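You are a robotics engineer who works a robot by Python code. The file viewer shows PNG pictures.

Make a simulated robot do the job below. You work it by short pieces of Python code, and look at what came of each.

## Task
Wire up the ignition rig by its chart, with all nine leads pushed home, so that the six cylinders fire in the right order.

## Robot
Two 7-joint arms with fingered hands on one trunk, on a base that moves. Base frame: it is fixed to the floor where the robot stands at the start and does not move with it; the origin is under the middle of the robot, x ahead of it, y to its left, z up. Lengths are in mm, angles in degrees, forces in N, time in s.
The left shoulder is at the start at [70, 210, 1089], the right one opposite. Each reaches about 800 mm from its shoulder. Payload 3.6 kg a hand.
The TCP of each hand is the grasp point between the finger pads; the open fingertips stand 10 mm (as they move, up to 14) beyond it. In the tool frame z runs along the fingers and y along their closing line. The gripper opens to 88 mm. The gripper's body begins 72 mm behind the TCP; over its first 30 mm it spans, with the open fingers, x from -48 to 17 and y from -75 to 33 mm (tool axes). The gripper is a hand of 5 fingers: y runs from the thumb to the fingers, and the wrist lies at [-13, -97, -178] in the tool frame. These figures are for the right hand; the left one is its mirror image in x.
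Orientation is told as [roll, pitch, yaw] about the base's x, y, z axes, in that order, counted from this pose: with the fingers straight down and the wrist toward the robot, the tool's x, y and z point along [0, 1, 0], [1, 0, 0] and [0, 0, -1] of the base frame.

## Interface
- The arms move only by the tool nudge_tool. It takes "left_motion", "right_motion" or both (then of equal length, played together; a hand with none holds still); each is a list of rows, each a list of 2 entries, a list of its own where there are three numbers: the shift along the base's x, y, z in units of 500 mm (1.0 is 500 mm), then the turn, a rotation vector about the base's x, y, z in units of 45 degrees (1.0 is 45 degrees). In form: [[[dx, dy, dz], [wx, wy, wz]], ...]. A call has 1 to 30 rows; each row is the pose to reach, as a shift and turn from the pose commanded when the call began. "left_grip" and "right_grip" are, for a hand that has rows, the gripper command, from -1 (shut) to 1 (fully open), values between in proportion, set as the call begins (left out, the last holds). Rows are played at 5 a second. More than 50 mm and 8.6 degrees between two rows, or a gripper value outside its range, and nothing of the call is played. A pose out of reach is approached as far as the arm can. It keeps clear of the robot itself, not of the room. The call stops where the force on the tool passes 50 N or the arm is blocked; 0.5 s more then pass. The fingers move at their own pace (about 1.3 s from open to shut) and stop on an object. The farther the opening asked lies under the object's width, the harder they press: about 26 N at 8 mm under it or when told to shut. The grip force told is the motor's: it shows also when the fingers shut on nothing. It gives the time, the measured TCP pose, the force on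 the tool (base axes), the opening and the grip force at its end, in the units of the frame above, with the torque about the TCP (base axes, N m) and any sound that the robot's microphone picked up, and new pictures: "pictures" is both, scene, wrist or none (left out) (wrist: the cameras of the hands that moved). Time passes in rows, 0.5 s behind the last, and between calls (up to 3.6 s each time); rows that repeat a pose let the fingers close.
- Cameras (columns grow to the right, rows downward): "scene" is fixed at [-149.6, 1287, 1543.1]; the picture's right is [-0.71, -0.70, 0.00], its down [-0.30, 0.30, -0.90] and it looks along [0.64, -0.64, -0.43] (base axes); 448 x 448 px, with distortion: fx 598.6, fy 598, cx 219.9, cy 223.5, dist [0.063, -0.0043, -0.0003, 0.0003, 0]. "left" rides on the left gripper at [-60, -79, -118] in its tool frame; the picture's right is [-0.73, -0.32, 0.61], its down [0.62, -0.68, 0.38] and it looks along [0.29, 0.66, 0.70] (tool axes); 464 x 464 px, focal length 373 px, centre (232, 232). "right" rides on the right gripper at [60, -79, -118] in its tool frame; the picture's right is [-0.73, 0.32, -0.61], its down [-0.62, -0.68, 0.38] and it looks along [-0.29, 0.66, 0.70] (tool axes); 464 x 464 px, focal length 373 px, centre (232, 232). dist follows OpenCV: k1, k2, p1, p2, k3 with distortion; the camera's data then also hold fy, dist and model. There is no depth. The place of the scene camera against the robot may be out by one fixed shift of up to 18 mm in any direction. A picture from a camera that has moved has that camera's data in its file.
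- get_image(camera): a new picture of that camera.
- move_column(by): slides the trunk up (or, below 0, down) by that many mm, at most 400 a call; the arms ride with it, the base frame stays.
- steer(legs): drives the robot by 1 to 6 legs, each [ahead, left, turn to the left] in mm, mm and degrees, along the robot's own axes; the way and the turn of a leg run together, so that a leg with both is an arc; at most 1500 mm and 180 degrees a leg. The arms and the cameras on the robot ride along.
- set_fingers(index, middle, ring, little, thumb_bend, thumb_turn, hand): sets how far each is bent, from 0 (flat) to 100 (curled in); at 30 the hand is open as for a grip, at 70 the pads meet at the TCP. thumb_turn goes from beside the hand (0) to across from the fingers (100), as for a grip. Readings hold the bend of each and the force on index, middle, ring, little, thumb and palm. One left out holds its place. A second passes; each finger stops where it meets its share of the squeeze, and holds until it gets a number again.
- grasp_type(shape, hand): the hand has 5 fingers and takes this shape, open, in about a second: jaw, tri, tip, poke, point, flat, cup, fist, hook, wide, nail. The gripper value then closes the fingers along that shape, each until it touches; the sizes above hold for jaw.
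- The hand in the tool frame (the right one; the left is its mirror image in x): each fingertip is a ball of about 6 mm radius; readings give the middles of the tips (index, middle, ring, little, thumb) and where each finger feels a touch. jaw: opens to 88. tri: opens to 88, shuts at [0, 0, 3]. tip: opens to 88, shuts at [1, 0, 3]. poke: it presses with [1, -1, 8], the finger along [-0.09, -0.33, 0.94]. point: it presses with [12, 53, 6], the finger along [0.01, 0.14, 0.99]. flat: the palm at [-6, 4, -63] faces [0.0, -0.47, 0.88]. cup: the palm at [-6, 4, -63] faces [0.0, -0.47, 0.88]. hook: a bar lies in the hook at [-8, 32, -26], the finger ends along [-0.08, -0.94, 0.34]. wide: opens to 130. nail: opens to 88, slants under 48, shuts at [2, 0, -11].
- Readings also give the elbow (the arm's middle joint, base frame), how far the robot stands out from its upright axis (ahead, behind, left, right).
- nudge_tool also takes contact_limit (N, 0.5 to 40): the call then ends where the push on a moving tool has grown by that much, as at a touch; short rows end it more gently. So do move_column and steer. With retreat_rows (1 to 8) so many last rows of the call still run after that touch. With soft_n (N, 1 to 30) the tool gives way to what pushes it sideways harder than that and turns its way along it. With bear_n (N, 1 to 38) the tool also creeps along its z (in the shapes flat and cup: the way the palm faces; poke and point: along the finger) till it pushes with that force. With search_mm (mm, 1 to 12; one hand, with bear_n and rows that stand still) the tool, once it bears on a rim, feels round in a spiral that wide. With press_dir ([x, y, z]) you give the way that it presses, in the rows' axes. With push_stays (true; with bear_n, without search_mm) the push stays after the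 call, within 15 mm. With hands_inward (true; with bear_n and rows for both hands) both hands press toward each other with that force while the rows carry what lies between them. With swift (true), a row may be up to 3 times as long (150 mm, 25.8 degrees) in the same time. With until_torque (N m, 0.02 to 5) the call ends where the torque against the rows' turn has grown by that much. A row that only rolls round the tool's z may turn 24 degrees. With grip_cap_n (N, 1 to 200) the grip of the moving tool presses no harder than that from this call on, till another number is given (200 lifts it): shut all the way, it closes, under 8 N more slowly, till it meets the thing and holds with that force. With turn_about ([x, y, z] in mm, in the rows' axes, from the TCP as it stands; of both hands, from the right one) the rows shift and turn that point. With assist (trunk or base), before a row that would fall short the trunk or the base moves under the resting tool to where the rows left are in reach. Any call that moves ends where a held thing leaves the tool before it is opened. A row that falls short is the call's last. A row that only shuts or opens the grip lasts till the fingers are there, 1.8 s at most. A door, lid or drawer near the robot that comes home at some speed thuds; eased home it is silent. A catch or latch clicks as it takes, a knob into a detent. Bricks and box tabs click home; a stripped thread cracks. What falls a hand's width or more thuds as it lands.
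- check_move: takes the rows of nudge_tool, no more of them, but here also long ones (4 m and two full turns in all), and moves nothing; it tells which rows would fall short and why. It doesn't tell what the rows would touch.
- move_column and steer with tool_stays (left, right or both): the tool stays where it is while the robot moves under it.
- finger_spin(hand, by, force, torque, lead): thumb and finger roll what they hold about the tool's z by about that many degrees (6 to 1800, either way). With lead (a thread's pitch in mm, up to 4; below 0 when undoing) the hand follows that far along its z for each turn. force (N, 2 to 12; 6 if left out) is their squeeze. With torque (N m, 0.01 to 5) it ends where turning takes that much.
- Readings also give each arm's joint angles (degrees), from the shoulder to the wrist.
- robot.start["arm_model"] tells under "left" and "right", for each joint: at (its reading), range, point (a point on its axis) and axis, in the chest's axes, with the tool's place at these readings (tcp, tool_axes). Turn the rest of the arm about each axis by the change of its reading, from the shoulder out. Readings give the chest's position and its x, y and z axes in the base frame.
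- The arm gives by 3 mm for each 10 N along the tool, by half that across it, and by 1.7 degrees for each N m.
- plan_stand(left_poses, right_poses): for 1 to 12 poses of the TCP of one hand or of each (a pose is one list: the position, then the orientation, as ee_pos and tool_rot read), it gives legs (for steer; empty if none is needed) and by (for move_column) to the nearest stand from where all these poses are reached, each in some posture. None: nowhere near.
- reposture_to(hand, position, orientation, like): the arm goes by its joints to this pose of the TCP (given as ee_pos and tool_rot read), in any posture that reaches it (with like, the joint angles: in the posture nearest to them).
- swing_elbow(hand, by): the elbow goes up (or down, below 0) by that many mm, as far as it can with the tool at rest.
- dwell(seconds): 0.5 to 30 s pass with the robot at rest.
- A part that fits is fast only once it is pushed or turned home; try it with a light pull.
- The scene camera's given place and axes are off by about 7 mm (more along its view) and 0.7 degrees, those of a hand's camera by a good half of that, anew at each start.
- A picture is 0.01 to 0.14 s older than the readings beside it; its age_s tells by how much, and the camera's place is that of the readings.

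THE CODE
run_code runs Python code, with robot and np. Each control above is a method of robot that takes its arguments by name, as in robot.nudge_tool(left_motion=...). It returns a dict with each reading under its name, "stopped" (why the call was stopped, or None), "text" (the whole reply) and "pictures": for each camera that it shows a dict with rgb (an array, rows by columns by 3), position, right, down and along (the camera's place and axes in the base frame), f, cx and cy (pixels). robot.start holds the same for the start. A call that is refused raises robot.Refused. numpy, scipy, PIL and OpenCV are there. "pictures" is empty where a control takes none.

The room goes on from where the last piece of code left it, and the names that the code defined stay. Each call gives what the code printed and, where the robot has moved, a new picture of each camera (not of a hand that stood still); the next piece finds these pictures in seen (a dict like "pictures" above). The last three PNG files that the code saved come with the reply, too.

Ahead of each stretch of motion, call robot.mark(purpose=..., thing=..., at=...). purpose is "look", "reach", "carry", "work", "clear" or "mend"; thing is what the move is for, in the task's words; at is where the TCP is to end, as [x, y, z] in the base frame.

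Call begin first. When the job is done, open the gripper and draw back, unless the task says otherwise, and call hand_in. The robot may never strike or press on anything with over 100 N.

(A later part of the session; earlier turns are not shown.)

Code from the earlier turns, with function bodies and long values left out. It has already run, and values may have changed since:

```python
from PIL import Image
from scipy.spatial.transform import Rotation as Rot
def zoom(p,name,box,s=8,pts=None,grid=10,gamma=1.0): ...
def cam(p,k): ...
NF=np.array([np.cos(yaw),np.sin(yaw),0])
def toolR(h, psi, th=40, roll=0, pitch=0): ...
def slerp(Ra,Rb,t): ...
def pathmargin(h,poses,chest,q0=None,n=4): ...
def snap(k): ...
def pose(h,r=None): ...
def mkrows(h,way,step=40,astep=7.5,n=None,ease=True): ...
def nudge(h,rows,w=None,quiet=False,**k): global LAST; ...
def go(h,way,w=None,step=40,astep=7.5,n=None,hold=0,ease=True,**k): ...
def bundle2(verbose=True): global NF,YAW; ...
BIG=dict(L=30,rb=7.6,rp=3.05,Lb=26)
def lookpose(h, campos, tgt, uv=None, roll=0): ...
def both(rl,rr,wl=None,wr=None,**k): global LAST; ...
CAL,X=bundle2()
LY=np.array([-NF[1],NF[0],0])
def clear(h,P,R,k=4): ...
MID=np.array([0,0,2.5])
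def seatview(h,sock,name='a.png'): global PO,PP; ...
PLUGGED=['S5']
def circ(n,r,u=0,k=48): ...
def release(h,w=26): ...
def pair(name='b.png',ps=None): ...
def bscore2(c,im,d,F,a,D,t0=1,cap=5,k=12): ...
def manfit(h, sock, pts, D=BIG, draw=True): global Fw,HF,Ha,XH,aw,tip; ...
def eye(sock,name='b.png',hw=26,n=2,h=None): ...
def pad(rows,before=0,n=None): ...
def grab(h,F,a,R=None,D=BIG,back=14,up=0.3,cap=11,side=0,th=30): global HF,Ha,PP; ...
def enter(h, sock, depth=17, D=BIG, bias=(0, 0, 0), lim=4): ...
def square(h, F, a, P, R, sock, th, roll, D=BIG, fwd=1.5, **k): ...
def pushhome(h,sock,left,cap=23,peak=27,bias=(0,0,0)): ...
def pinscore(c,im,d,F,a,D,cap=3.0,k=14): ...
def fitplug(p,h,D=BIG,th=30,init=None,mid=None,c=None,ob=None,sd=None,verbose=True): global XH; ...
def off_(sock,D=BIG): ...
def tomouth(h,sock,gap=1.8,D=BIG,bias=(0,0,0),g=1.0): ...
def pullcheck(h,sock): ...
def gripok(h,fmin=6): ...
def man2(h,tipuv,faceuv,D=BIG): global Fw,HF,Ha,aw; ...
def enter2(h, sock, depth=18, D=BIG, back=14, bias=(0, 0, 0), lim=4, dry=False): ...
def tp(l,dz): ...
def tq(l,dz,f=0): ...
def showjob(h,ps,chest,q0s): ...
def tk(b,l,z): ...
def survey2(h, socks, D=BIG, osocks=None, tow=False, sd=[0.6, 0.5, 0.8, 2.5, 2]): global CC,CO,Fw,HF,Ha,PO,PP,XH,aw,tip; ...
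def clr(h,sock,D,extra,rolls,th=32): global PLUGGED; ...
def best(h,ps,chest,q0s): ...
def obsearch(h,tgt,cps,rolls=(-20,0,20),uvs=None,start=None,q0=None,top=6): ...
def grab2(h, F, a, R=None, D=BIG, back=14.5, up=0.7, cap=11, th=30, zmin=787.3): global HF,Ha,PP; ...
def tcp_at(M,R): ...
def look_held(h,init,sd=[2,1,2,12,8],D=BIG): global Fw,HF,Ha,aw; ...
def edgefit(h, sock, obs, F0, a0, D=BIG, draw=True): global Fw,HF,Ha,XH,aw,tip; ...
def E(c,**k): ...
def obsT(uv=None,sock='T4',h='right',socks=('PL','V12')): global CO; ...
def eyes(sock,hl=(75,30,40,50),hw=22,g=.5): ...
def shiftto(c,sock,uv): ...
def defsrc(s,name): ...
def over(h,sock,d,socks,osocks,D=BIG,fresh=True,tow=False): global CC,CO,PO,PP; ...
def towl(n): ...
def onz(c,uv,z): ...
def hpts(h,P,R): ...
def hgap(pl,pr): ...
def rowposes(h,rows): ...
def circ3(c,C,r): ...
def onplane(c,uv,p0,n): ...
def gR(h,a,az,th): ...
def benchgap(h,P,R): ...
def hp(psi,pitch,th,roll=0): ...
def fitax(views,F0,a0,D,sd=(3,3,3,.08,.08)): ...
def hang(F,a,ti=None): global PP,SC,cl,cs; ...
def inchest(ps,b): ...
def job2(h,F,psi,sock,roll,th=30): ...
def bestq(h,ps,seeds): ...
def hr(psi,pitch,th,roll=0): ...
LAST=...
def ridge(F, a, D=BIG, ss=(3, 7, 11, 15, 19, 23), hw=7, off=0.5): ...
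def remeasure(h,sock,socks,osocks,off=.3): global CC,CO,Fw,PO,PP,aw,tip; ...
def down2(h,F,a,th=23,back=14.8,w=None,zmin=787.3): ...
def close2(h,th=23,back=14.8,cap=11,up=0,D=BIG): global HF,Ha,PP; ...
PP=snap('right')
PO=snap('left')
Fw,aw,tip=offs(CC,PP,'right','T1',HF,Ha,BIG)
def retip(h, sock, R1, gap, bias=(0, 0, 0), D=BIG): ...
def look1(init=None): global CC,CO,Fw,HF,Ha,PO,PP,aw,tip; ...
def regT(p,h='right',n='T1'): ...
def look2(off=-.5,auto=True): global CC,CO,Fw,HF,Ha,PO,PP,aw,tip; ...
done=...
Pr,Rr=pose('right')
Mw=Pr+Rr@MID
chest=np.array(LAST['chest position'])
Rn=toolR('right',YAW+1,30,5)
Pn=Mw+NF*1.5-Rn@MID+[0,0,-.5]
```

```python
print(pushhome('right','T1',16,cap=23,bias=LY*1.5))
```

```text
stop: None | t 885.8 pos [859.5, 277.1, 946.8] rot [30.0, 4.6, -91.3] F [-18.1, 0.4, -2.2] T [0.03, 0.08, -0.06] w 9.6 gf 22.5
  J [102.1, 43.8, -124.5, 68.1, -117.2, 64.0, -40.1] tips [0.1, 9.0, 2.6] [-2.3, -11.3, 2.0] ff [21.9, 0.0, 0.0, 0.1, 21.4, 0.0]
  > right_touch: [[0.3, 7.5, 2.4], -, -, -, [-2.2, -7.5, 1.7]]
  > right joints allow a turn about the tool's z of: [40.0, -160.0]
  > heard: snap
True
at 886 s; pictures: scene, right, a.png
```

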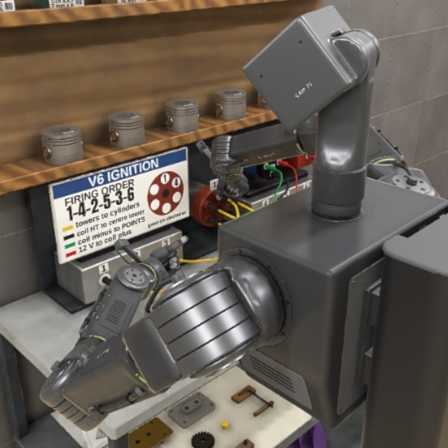

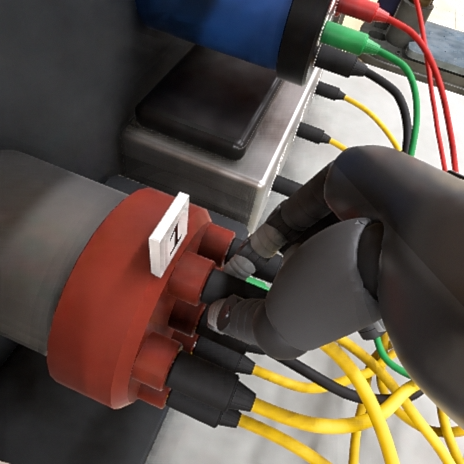

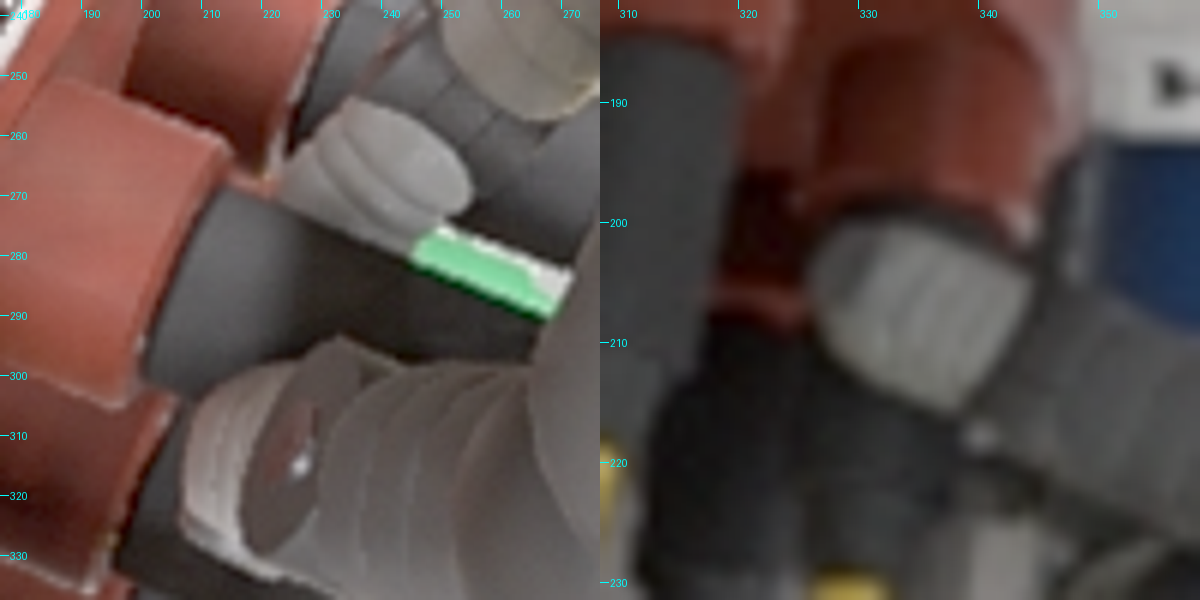

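```python
pullcheck('right','T1');seatview('right','T1')
zoom(PP,'b.png',(100,180,300,440),4.5,gamma=.55,grid=20)
zoom(PO,'c.png',(220,130,400,290),6,gamma=.6,grid=20)
```

```text
pull 4.5 N False [856.7, 279.2, 946.0] []
at 887 s; pictures: scene, right, left, a.png, b.png, c.png
```

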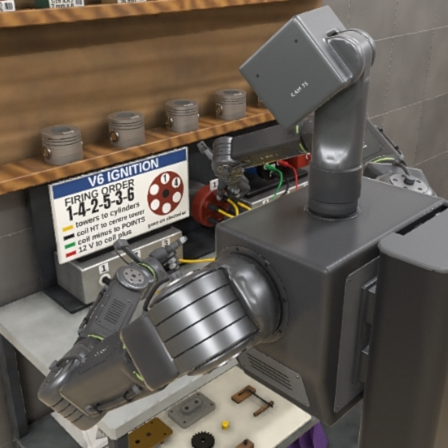

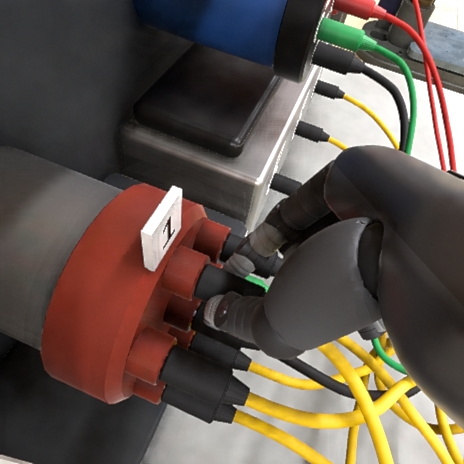

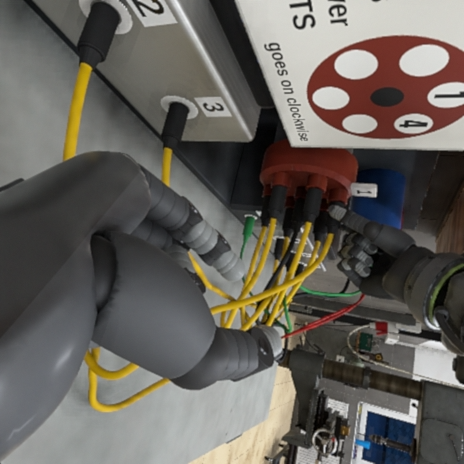

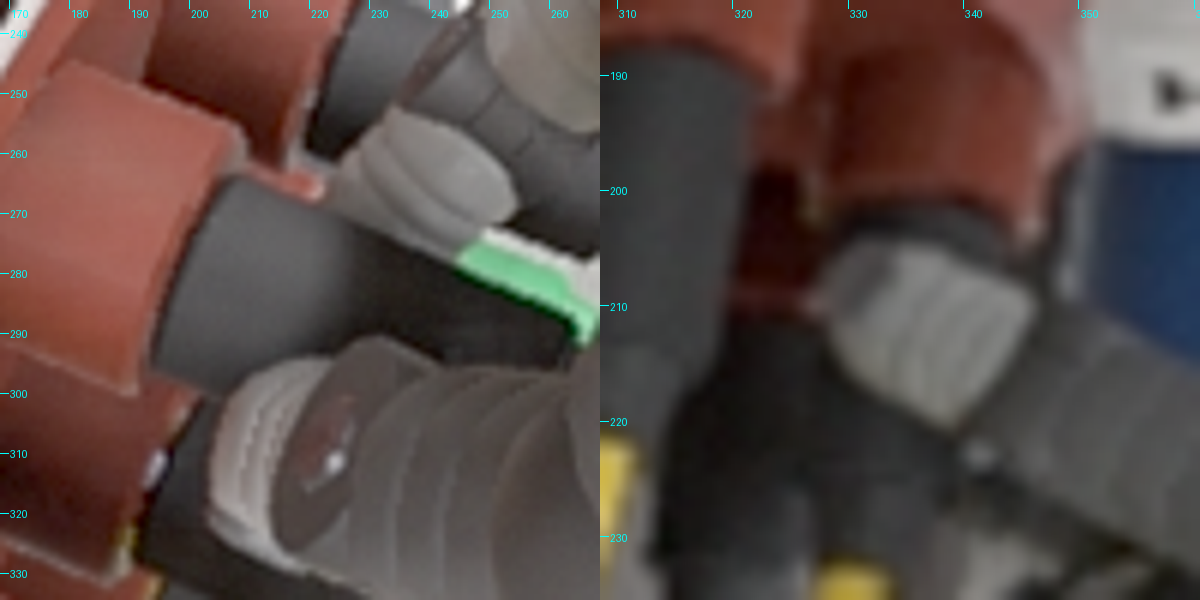

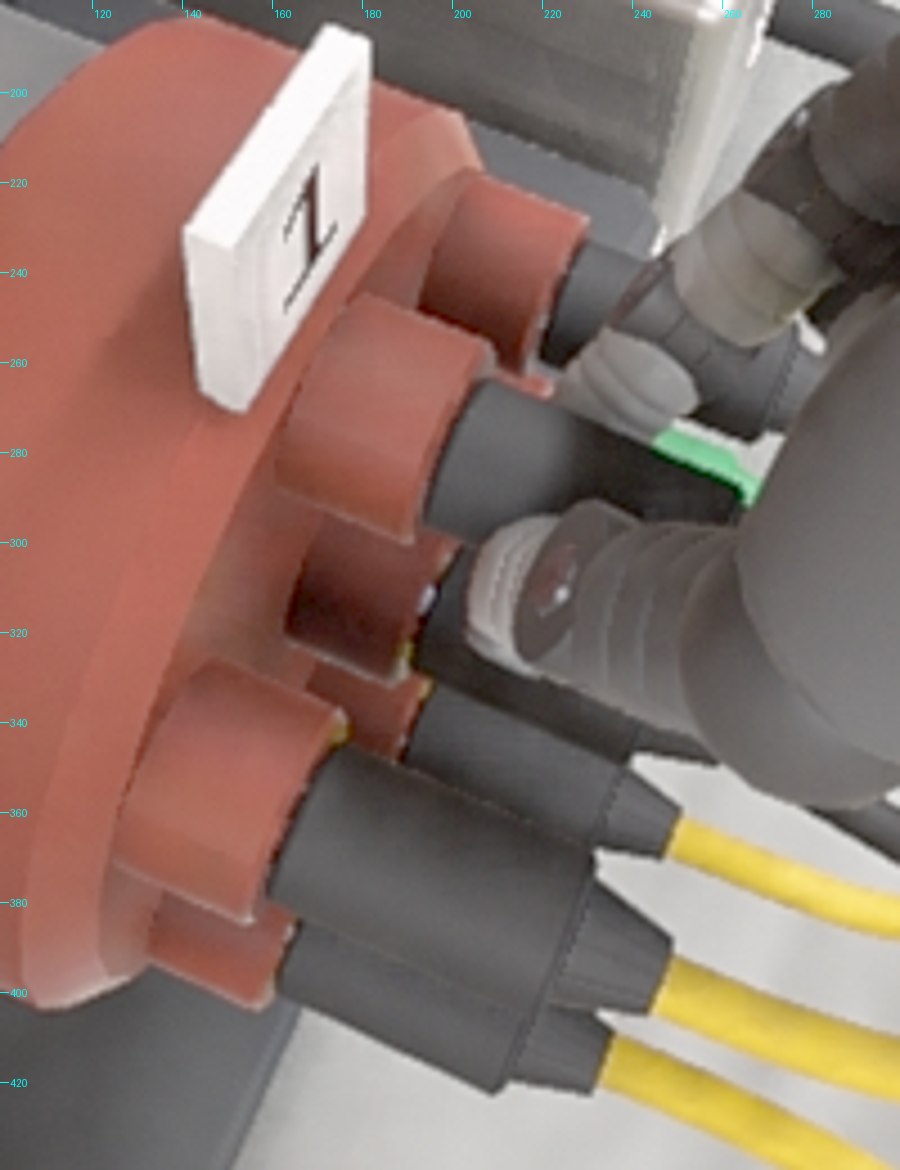

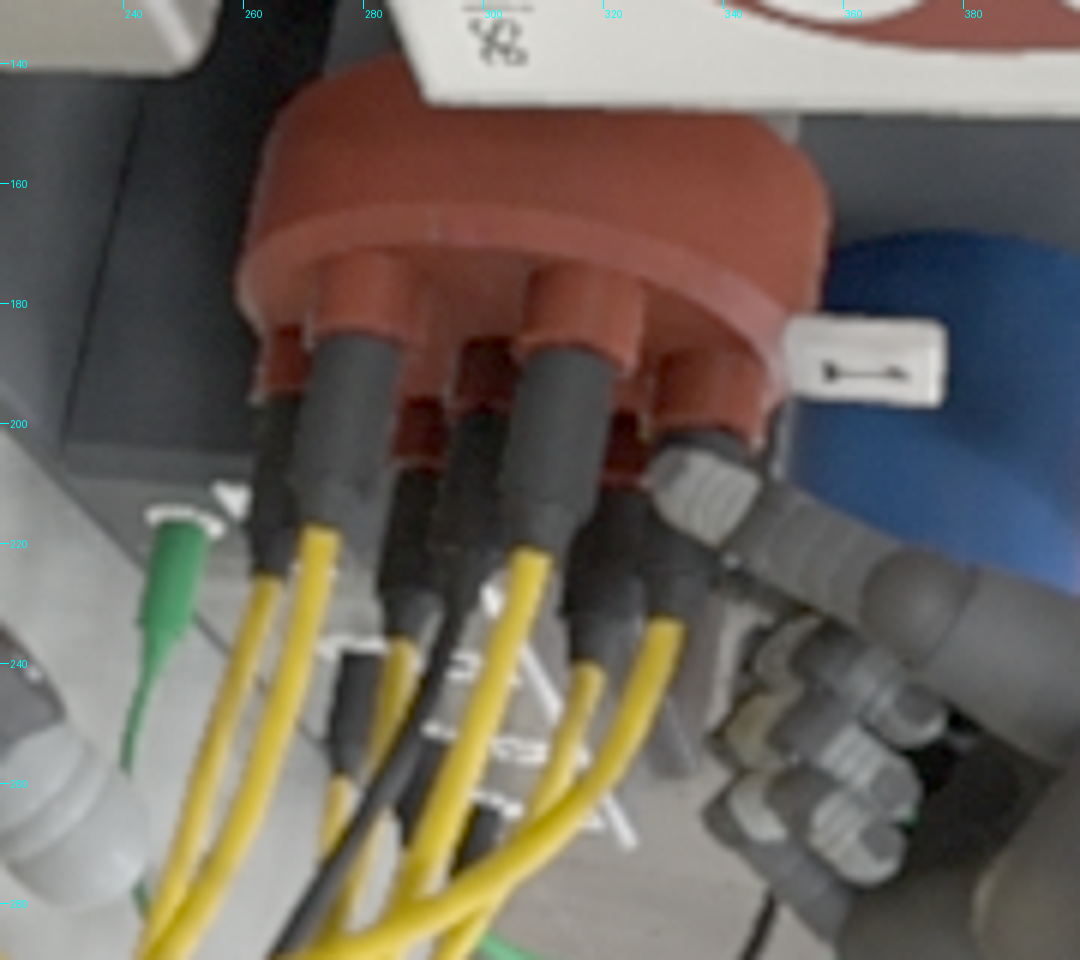

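```python
PLUGGED.append('T1');print(len(PLUGGED),sorted(PLUGGED))
zoom(PP,'a.png',(240,0,464,210),5,gamma=.7,grid=20)
chest=np.array(LAST['chest position']);Pr,Rr=pose('right');Pl,Rl=pose('left')
print({k:X[k].round().tolist() for k in X})
st=(Pr-Rr[:,2]*70-NF*10,Rr)
q1=pathmargin('right',[(Pr,Rr),st],chest,LAST['right_joint angles'])[1];print(q1)
obsearch('right',np.array([850,40,900.]),[(x,y,z) for x in(640,700) for y in(250,330) for z in(1080,1150)],rolls=(-20,0,20),start=st,q0=q1[1],top=8)
obsearch('left',np.array([850,450,860.]),[(x,y,z) for x in(560,620) for y in(760,840) for z in(1050,1120)],rolls=(-45,-25,0),top=8)
```

```text
18 ['HT', 'MI', 'PL', 'PT', 'S1', 'S2', 'S3', 'S4', 'S5', 'S6', 'T1', 'T2', 'T3', 'T4', 'T5', 'T6', 'TC', 'V12']
{'T1': [871.0, 279.0, 944.0], 'T4': [870.0, 245.0, 925.0], 'T2': [870.0, 246.0, 887.0], 'T5': [871.0, 279.0, 868.0], 'T3': [872.0, 311.0, 887.0], 'T6': [872.0, 311.0, 925.0], 'TC': [871.0, 278.0, 906.0], 'PT': [868.0, 199.0, 817.0], 'S4': [864.0, 99.0, 838.0], 'S5': [860.0, 9.0, 838.0], 'S6': [856.0, -80.0, 838.0], 'MI': [864.0, 100.0, 980.0], 'PL': [862.0, 48.0, 980.0], 'HT': [863.0, 73.0, 952.0], 'V12': [856.0, -80.0, 968.0], 'S3': [879.0, 458.0, 838.0], 'S2': [882.0, 548.0, 839.0], 'B2r': [738.0, 712.0, 792.0], 'B2f': [748.0, 748.0, 791.0], 'C1t': [809.0, 609.0, 788.0], 'C1f': [800.0, 582.0, 790.0], 'C1r': [789.0, 547.0, 792.0], 'C2t': [733.0, 607.0, 795.0], 'C2f': [740.0, 579.0, 792.0], 'C2r': [745.0, 543.0, 789.0], 'K1t': [734.0, 493.0, 788.0], 'K1f': [725.0, 466.0, 789.0], 'K2t': [694.0, 503.0, 788.0], 'K2f': [684.0, 476.0, 788.0], 'S1': [886.0, 638.0, 838.0], 'D1r': [818.0, 145.0, 790.0], 'D1t': [829.0, 79.0, 787.0], 'D2r': [778.0, 141.0, 790.0], 'D2t': [785.0, 76.0, 788.0], 'E1t': [692.0, 127.0, 789.0], 'E1r': [704.0, 193.0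, 790.0], 'E2t': [664.0, 143.0, 792.0], 'E2r': [690.0, 204.0, 789.0], 'R2t': [555.0, 126.0, 786.0], 'G1f': [783.0, -7.0, 786.0], 'G2f': [743.0, -20.0, 786.0], 'F1t': [606.0, 75.0, 788.0], 'F1r': [642.0, 19.0, 788.0], 'F2t': [571.0, 52.0, 787.0], 'F2r': [607.0, -4.0, 788.0], 'D1f': [822.0, 109.0, 792.0], 'D2f': [782.0, 105.0, 790.0], 'G1t': [780.0, 6.0, 784.0], 'G2t': [739.0, -9.0, 788.0], 'D2c': [783.0, 105.0, 787.0], 'D1c': [824.0, 109.0, 788.0]}
(np.float64(4.460425343629964), array([ 110.,   57., -119.,   88., -122.,   77.,  -40.]))
(11, (640, 250, 1150), 20, None, [686.0, 184.0, 1019.0], [73, 94, -78, 117, -145, 70, -29])
(7, (700, 250, 1080), 20, None, [742.0, 168.0, 956.0], [81, 78, -98, 102, -157, 73, -12])
(6, (640, 250, 1150), 0, None, [698.0, 197.0, 1017.0], [77, 90, -84, 117, -147, 75, -6])
(6, (700, 250, 1080), 0, None, [755.0, 179.0, 955.0], [86, 74, -105, 100, -156, 75, 12])
(5, (700, 250, 1080), -20, None, [771.0, 187.0, 959.0], [90, 68, -111, 96, -153, 76, 34])
(2, (640, 250, 1150), -20, None, [712.0, 207.0, 1021.0], [85, 85, -92, 116, -146, 79, 16])
(2, (700, 250, 1150), 20, None, [730.0, 185.0, 1013.0], [95, 81, -99, 105, -140, 79, -24])
(0, (640, 250, 1080), -20, None, [726.0, 194.0, 965.0], [89, 81, -111, 111, -164, 72, 32])
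(29, (620, 760, 1050), 0, None, [682.0, 671.0, 940.0], [27, 30, -44, 115, 40, -43, 93])
(29, (620, 840, 1050), 0, None, [675.0, 739.0, 947.0], [33, 48, -50, 115, 69, -27, 75])
(24, (620, 760, 1050), -25, None, [666.0, 656.0, 946.0], [16, 18, -34, 120, 33, -54, 109])
(23, (620, 840, 1050), -25, None, [658.0, 727.0, 953.0], [18, 38, -34, 121, 58, -39, 100])
(22, (620, 760, 1120), 0, None, [672.0, 684.0, 997.0], [44, 37, -52, 122, 46, -55, 107])
(22, (620, 840, 1120), 0, None, [668.0, 751.0, 1004.0], [44, 53, -50, 122, 68, -40, 88])
(19, (620, 760, 1050), -45, None, [658.0, 644.0, 956.0], [10, 9, -31, 123, 27, -62, 124])
(18, (620, 840, 1050), -45, None, [649.0, 716.0, 963.0], [9, 27, -24, 126, 51, -53, 116])
at 887 s; pictures: a.png
```

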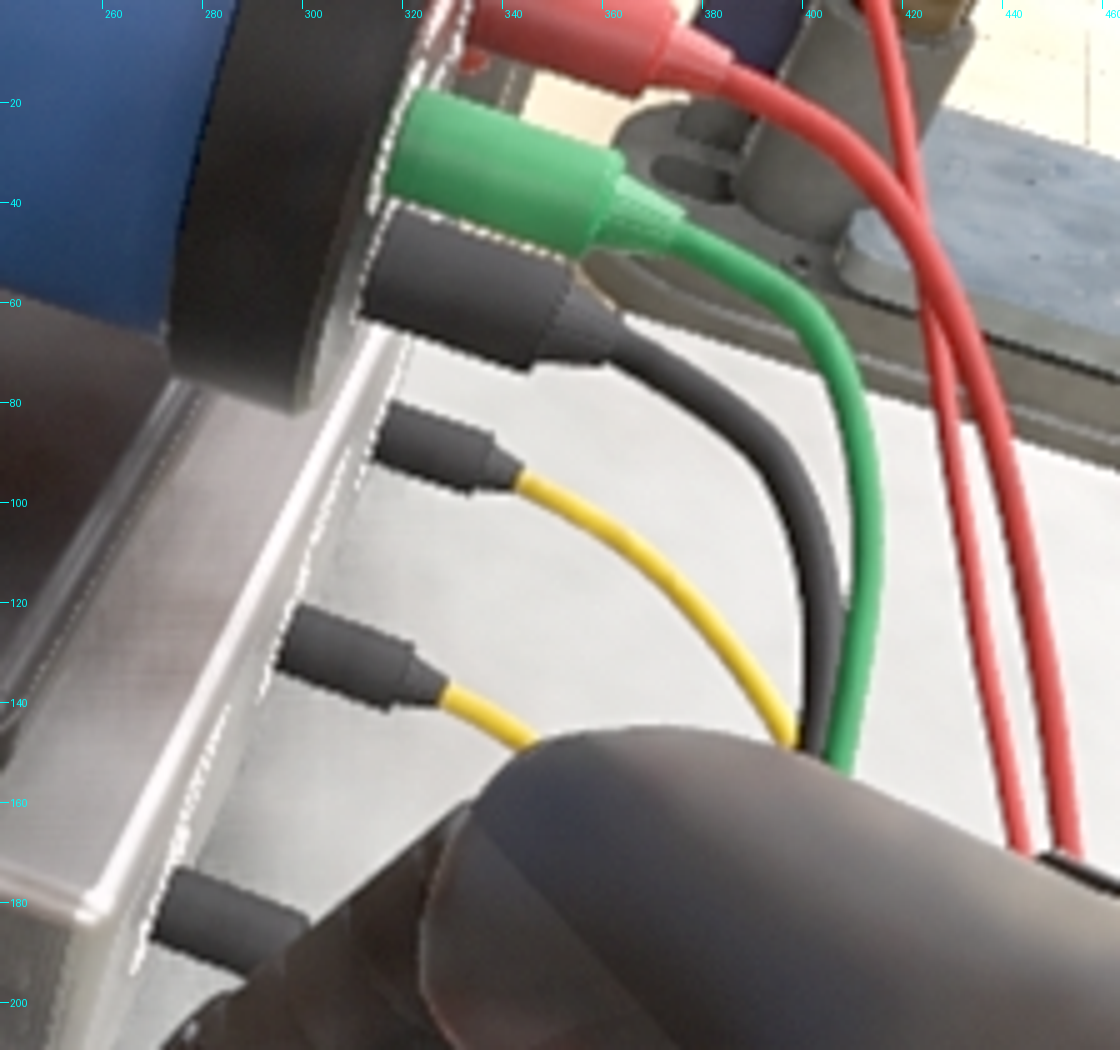

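```python
robot.mark(purpose='clear',thing='yellow plug in distributor tower 1',at=(Pr-Rr[:,2]*40).round().tolist())
release('right',26)
Pr,Rr=pose('right')
go('right',[(Pr-Rr[:,2]*42,Rr)],n=3,quiet=True);print(LAST['right_wrist_force'],LAST['stopped'])
Pr,Rr=pose('right');Pl,Rl=pose('left')
Pq,Rq=lookpose('right',np.array([640,260,1150.]),np.array([850,60,900.]),roll=20)
Pz,Rz=lookpose('left',np.array([620,840,1060.]),np.array([850,470,850.]),roll=-25)
rr=mkrows('right',[(Pr+[-55,-20,32],slerp(Rr,Rq,.35)),(Pq,Rq)],step=30,astep=6);rl=mkrows('left',[(Pz,Rz)],n=len(rr))
ck=robot.check_move(left_motion=rl,right_motion=rr)['text'];print(len(rr),ck.split('\n')[0],Pq.round(),Pz.round())
print(min(clear('right',*p,1)[0] for p in rowposes('right',rr)),min(clear('left',*p,1)[0] for p in rowposes('left',rl)))
if 'every row' in ck:
    robot.mark(purpose='clear',thing='both hands back from the ignition rig',at=Pq.round().tolist())
    both(rl,rr,wl=88,wr=88)
    PP=snap('right');PO=snap('left');zoom(PP,'a.png',(0,0,464,464),2.4,grid=40,gamma=.8);zoom(PO,'b.png',(0,0,464,464),2.4,grid=40,gamma=.8)
```

```text
[-0.5, 0.5, 0.5] None
7 every row is in reach [ 687.  196. 1018.] [658. 732. 957.]
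(60, 'pip3', 'plugT1') (90, 'k3', 'plugS2')
stop: None | t 891.5 pos [657.1, 733.1, 958.2] rot [-84.0, 32.1, 4.6] F [-0.5, -1.2, 0.6] T [-0.03, 0.02, 0.03] w 84.1 gf 0.1
  J [37.9, 51.3, -58.2, 122.4, 47.8, -29.0, 125.2] tips [-1.6, 44.5, 3.3] [0.7, -50.5, 0.2] ff [0.0, 0.0, 0.0, 0.0, 0.0, 0.0]
  > left joints allow a turn about the tool's z of: [150.0, -130.0]
  > right joints allow a turn about the tool's z of: [360.0, -20.0]
stop: None | t 891.5 pos [688.3, 197.1, 1017.7] rot [48.9, 7.9, -93.0] F [0.1, 0.5, -0.5] T [-0.03, -0.02, 0.04] w 77.1 gf 0.1
  J [122.9, 93.2, -126.0, 116.7, -144.4, 71.3, -32.7] tips [-0.1, 49.3, 2.2] [-0.8, -50.1, 0.6] ff [0.0, 0.0, 0.1, 0.1, 0.0, 0.1]
  > left joints allow a turn about the tool's z of: [150.0, -130.0]
  > right joints allow a turn about the tool's z of: [360.0, -20.0]
at 892 s; pictures: scene, right, left, a.png, b.png
```

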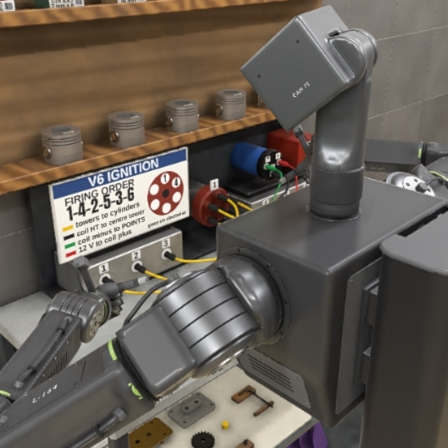

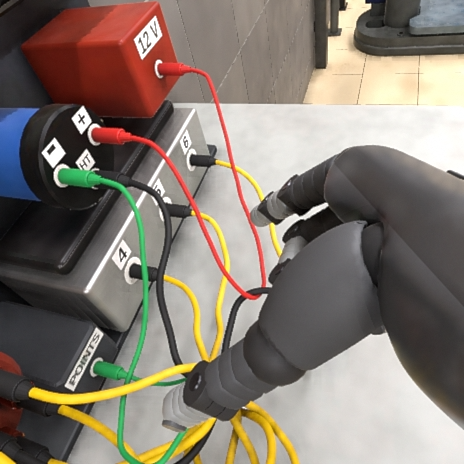

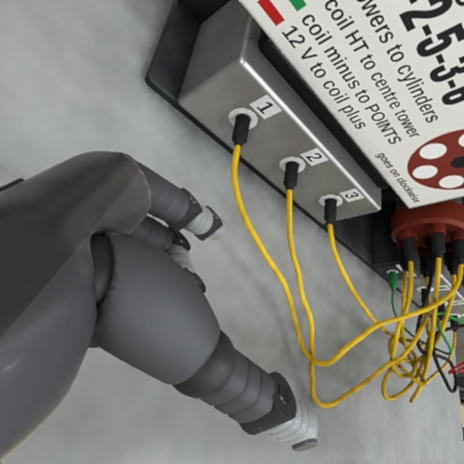

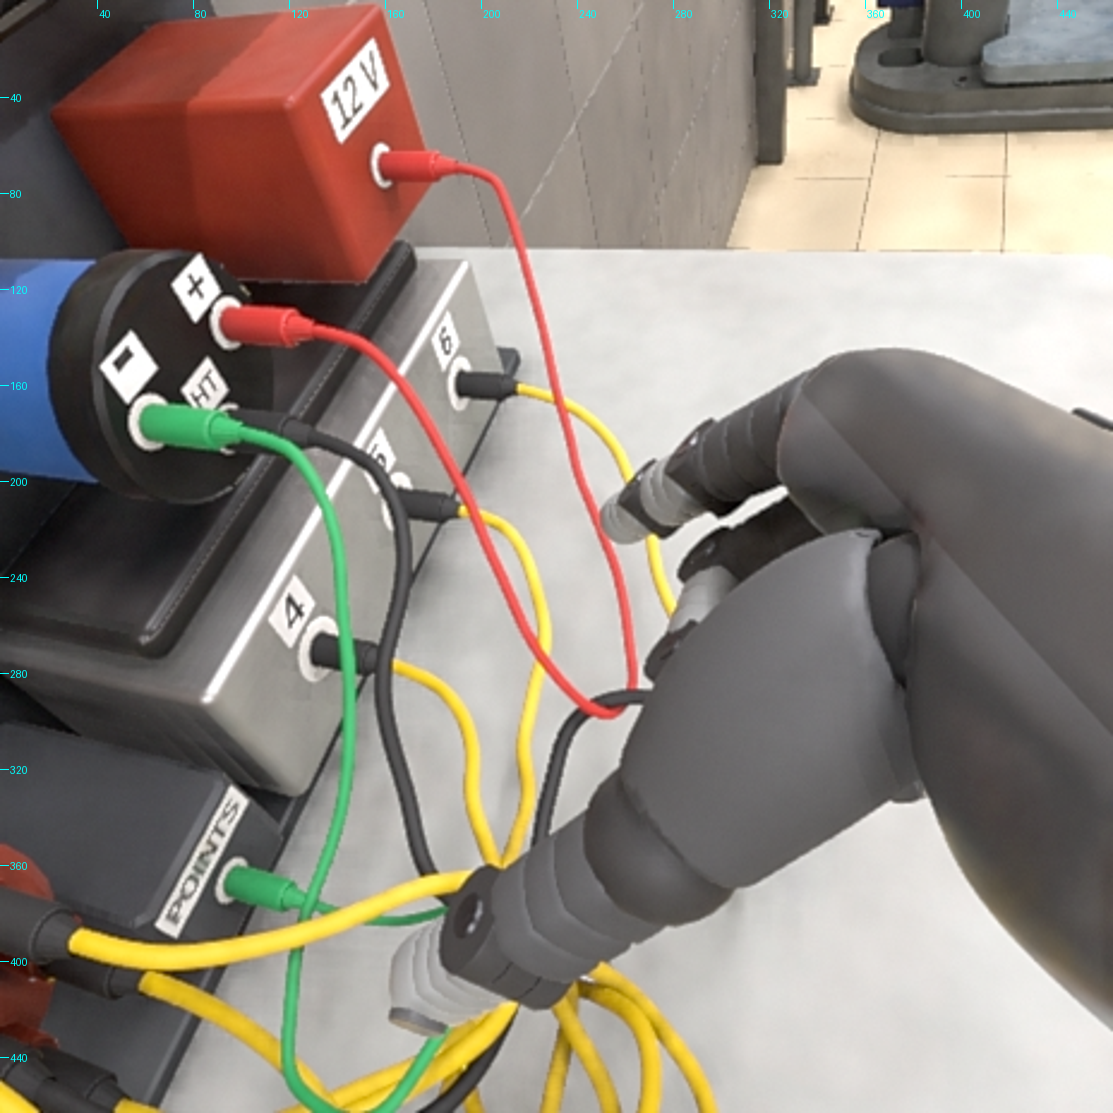

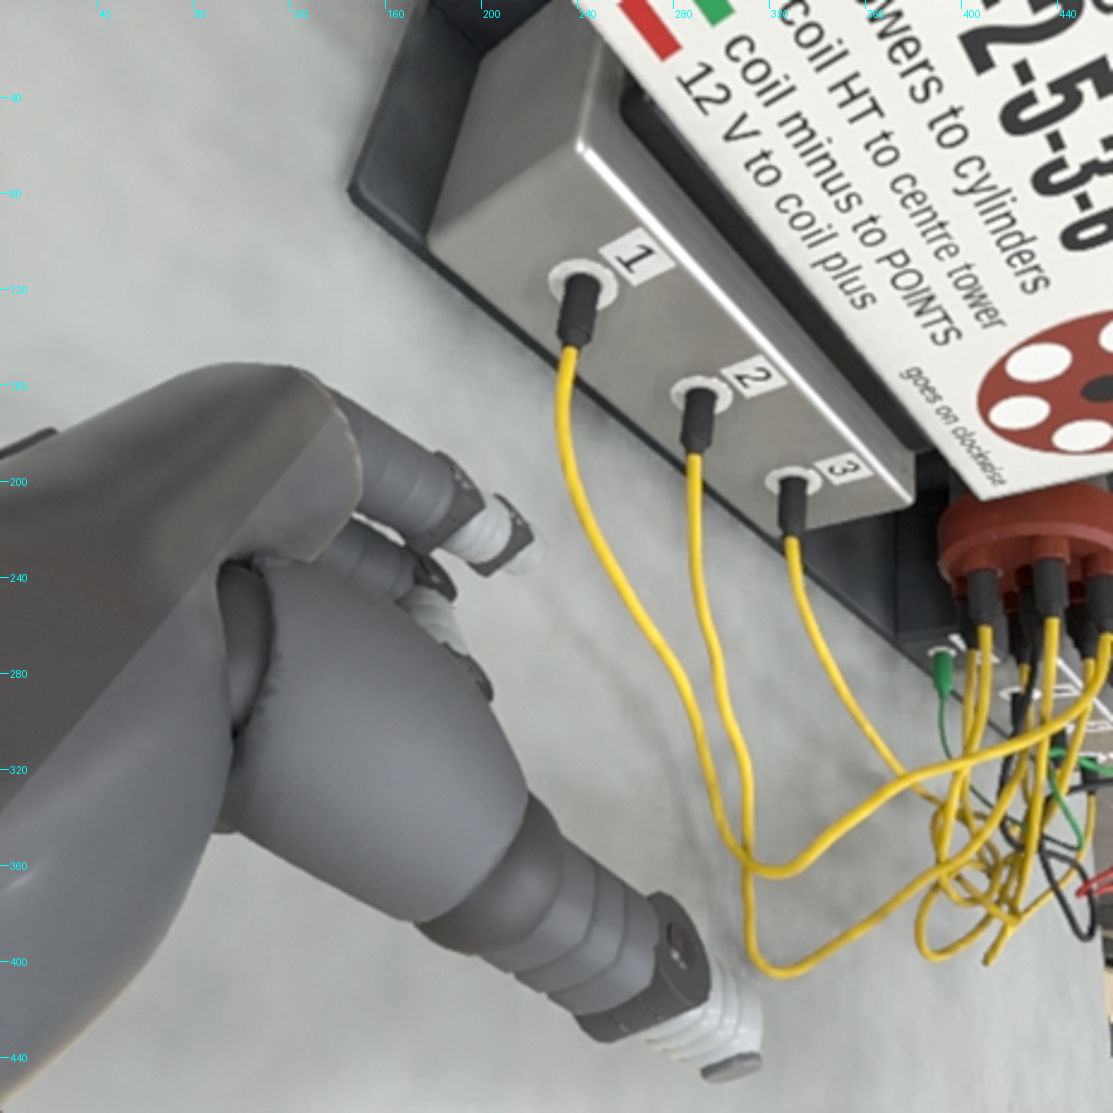

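```python
PP=snap('right');PO=snap('left');cr=cam(PP,'right');co=cam(PO,'left')
SM=[k for k,v in globals().items() if isinstance(v,dict) and set(v.keys())=={'L','rb','rp','Lb'}];print([(k,globals()[k]) for k in SM])
tiles=[]
for p,c,names in((PO,co,['S1','S2','S3','T3','T6','T1']),(PP,cr,['S4','S5','S6','PT','MI','PL','HT','V12'])):
    for n in names:
        q=c.proj(X[n]-NF*12);hw=max(16,int(26*373/np.linalg.norm(X[n]-c.pos)))
        bx=[int(np.clip(q[0]-hw,0,464-2*hw)),int(np.clip(q[1]-hw,0,464-2*hw))];bx+=[bx[0]+2*hw,bx[1]+2*hw]
        im=Image.fromarray(p['rgb']).crop(bx).resize((280,280),Image.BICUBIC);im=im.point(lambda v:255*(v/255)**.7)
        from PIL import ImageDraw
        ImageDraw.Draw(im).text((4,4),n,fill=(0,255,255));tiles.append(im)
W=Image.new('RGB',(280*5,280*3))
for i,t in enumerate(tiles): W.paste(t,(280*(i%5),280*(i//5)))
W.save('a.png')
for n in['T1','T2','T3','T4','T5','T6','TC','S4','S5','S6']: print(n,co.proj(X[n]-NF*38).round())
zoom(PO,'b.png',(360,225,464,415),7,gamma=.75,grid=10)
```

```text
[('BIG', {'L': 30, 'rb': 7.6, 'rp': 3.05, 'Lb': 26}), ('SMALL', {'L': 14, 'rb': 6.25, 'rp': 1.7, 'Lb': 26})]
T1 [462. 265.]
T2 [426. 278.]
T3 [411. 262.]
T4 [454. 275.]
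T5 [406. 272.]
T6 [439. 258.]
TC [433. 269.]
S4 [426. 308.]
S5 [442. 321.]
S6 [455. 332.]
at 894 s; pictures: a.png, b.png
```

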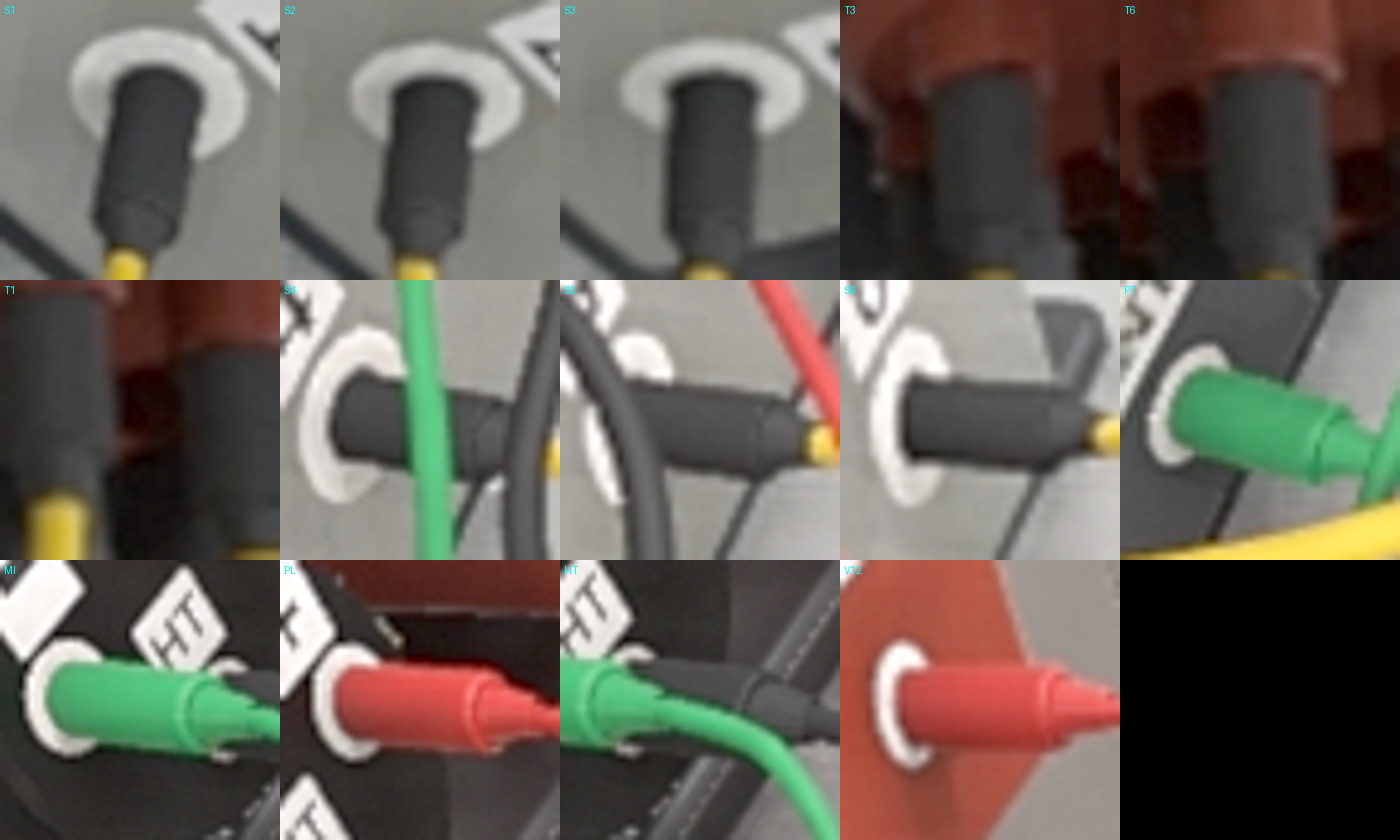

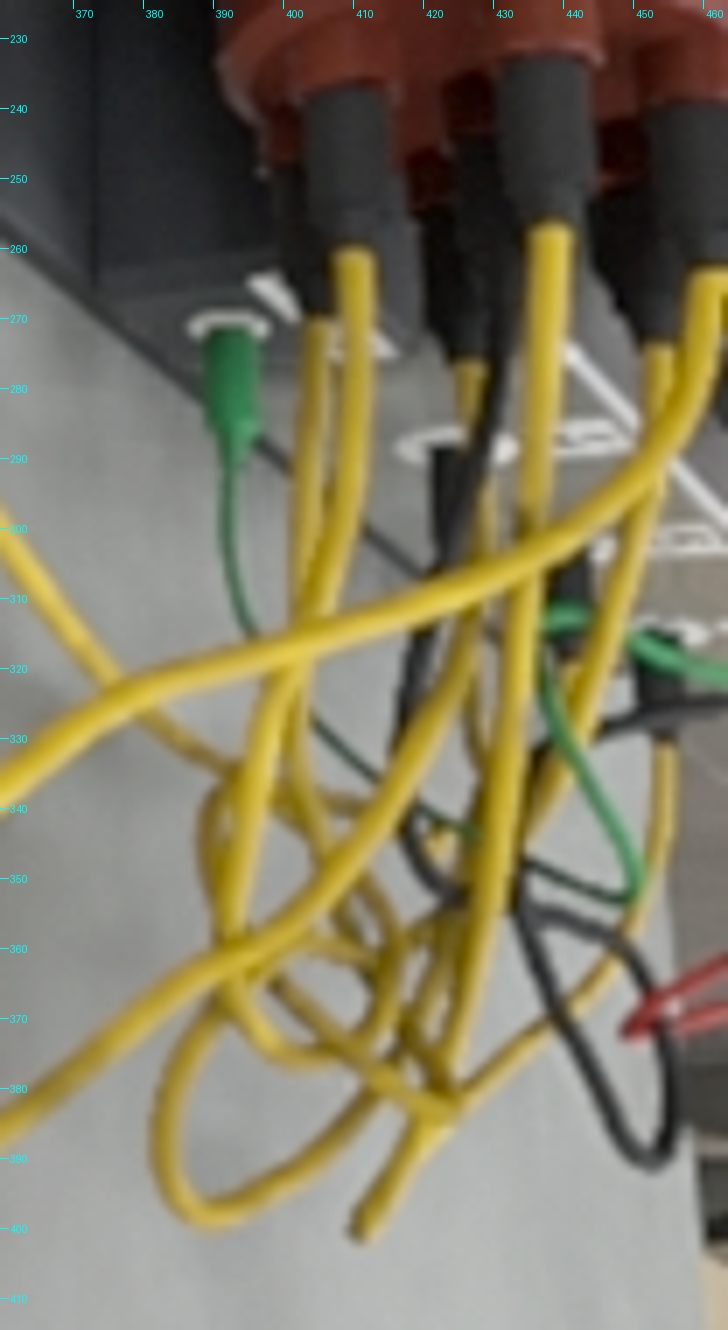

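```python
print([onz(cr,uv,790).round().tolist() for uv in[(207,358),(235,420),(270,420),(295,460),(280,250)]])
Pr,Rr=pose('right');chest=np.array(LAST['chest position']);qR=LAST['right_joint angles'];out=[]
tg=np.array([705,185,795.])
for cp in[(x,y,z) for x in(620,660,700) for y in(200,260,320) for z in(1110,1150)]:
    for roll in(-20,0,20,40):
        for uv in((120,200),(230,80),(110,110),(110,330)):
            Pq,Rq=lookpose('right',np.array(cp,float),tg,uv=uv,roll=roll)
            ang=np.degrees(Rot.from_matrix(Rq@Rr.T).magnitude());d=np.linalg.norm(Pq-Pr)
            if ang>45 or d>110: continue
            m=pathmargin('right',[(Pr,Rr),(Pq,Rq)],chest,qR,n=3)[1][0]
            if m>3: out.append((round(ang+d/4),round(ang),round(d),round(m),cp,roll,uv,Pq.round().tolist()))
for o in sorted(out)[:12]: print(o)
```

```text
[[771.0, 161.0, 790.0], [728.0, 210.0, 790.0], [698.0, 203.0, 790.0], [671.0, 228.0, 790.0], [723.0, 19.0, 790.0]]
(40, 21, 77, 22, (620, 260, 1150), 20, (110, 330), [613.0, 211.0, 1004.0])
(40, 27, 53, 20, (660, 260, 1150), 40, (110, 330), [638.0, 209.0, 1006.0])
(43, 20, 94, 15, (620, 320, 1110), 40, (110, 330), [616.0, 242.0, 977.0])
(43, 21, 91, 15, (620, 320, 1150), 40, (110, 330), [613.0, 247.0, 1014.0])
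(43, 26, 70, 23, (660, 260, 1110), 40, (110, 330), [640.0, 205.0, 967.0])
(43, 27, 67, 10, (620, 260, 1150), 40, (110, 330), [622.0, 198.0, 1009.0])
(44, 25, 78, 16, (620, 200, 1150), 0, (110, 330), [619.0, 167.0, 999.0])
(44, 30, 58, 24, (660, 200, 1150), 0, (110, 330), [639.0, 172.0, 1000.0])
(45, 25, 78, 13, (620, 260, 1110), 40, (110, 330), [626.0, 195.0, 970.0])
(47, 24, 93, 21, (620, 200, 1110), 0, (110, 330), [623.0, 166.0, 960.0])
(48, 28, 80, 10, (660, 320, 1150), 40, (110, 330), [634.0, 256.0, 1012.0])
(49, 28, 87, 11, (660, 320, 1110), 40, (110, 330), [636.0, 251.0, 975.0])
at 894 s; pictures: none, as the robot has not moved
```

```python
P_old,c_old=PP,cr
Pq,Rq=lookpose('right',np.array([625,260,1135.]),tg,uv=(125,300),roll=20)
print(Pq.round(),np.degrees(Rot.from_matrix(Rq@Rr.T).magnitude()),pathmargin('right',[(Pr,Rr),(Pq,Rq)],chest,qR,n=3)[1])
rows=mkrows('right',[(Pq,Rq)],step=25,astep=6);ck=robot.check_move(right_motion=rows)['text'].split('\n')[0];print(ck)
if 'every row' in ck:
    robot.mark(purpose='look',thing='trace the yellow leads of cylinders 4 to 6',at=Pq.round().tolist())
    nudge('right',rows)
    PP=snap('right');cr=cam(PP,'right')
    for n in['T1','T2','T3','T4','T5','T6','TC','S3','S4','S5','S6']: print(n,cr.proj(X[n]-NF*38).round())
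    zoom(PP,'a.png',(0,130,260,464),4.2,grid=20,gamma=1.1)
```

```text
[621. 221. 986.] 21.97372173623299 (np.float64(14.459821914007975), array([   5.,  111.,  -19.,  120., -114.,   67.,  -27.]))
every row is in reach
stop: None | t 897.5 pos [620.3, 221.5, 985.9] rot [28.8, 16.1, -102.3] F [-0.1, 0.3, -0.9] T [0.02, 0.0, 0.01] w 77.1 gf 0.2
  J [36.7, 97.6, -41.2, 120.3, -120.1, 80.2, -34.1] tips [-0.1, 49.3, 2.2] [-0.8, -50.1, 0.6] ff [0.1, 0.1, 0.0, 0.1, 0.0, 0.0]
  > right joints allow a turn about the tool's z of: [0.0, -60.0]
T1 [-247.  351.]
T2 [-112.  310.]
T3 [-182.  423.]
T4 [-165.  293.]
T5 [-121.  366.]
T6 [-256.  427.]
TC [-173.  359.]
S3 [-289.  733.]
S4 [ 22. 167.]
S5 [61. 96.]
S6 [92. 38.]
at 898 s; pictures: scene, right, a.png
```

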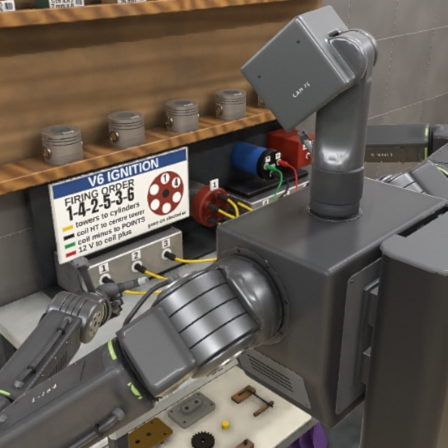

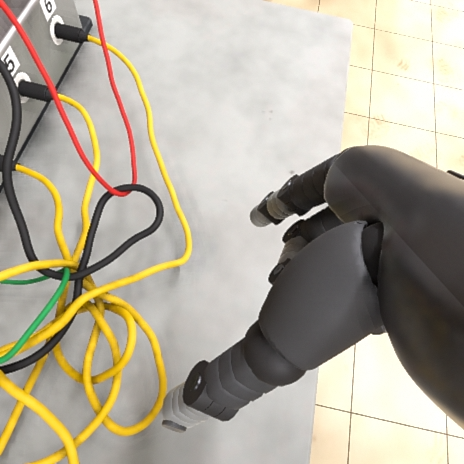

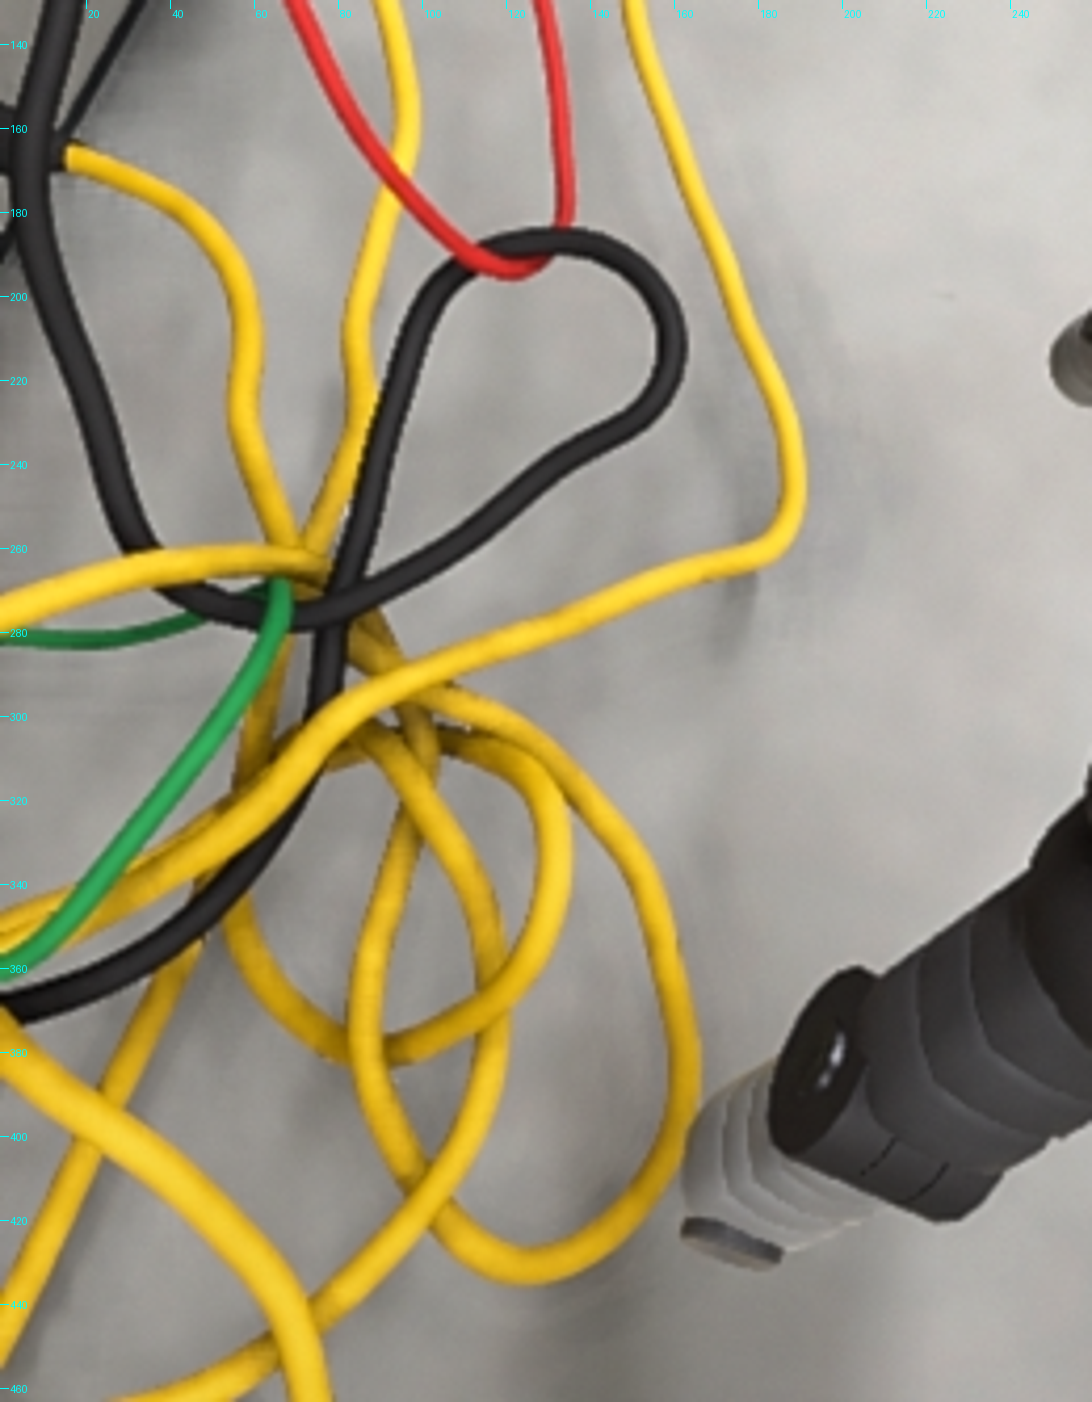

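Request:
hand_in()

```text
Handed in.
```

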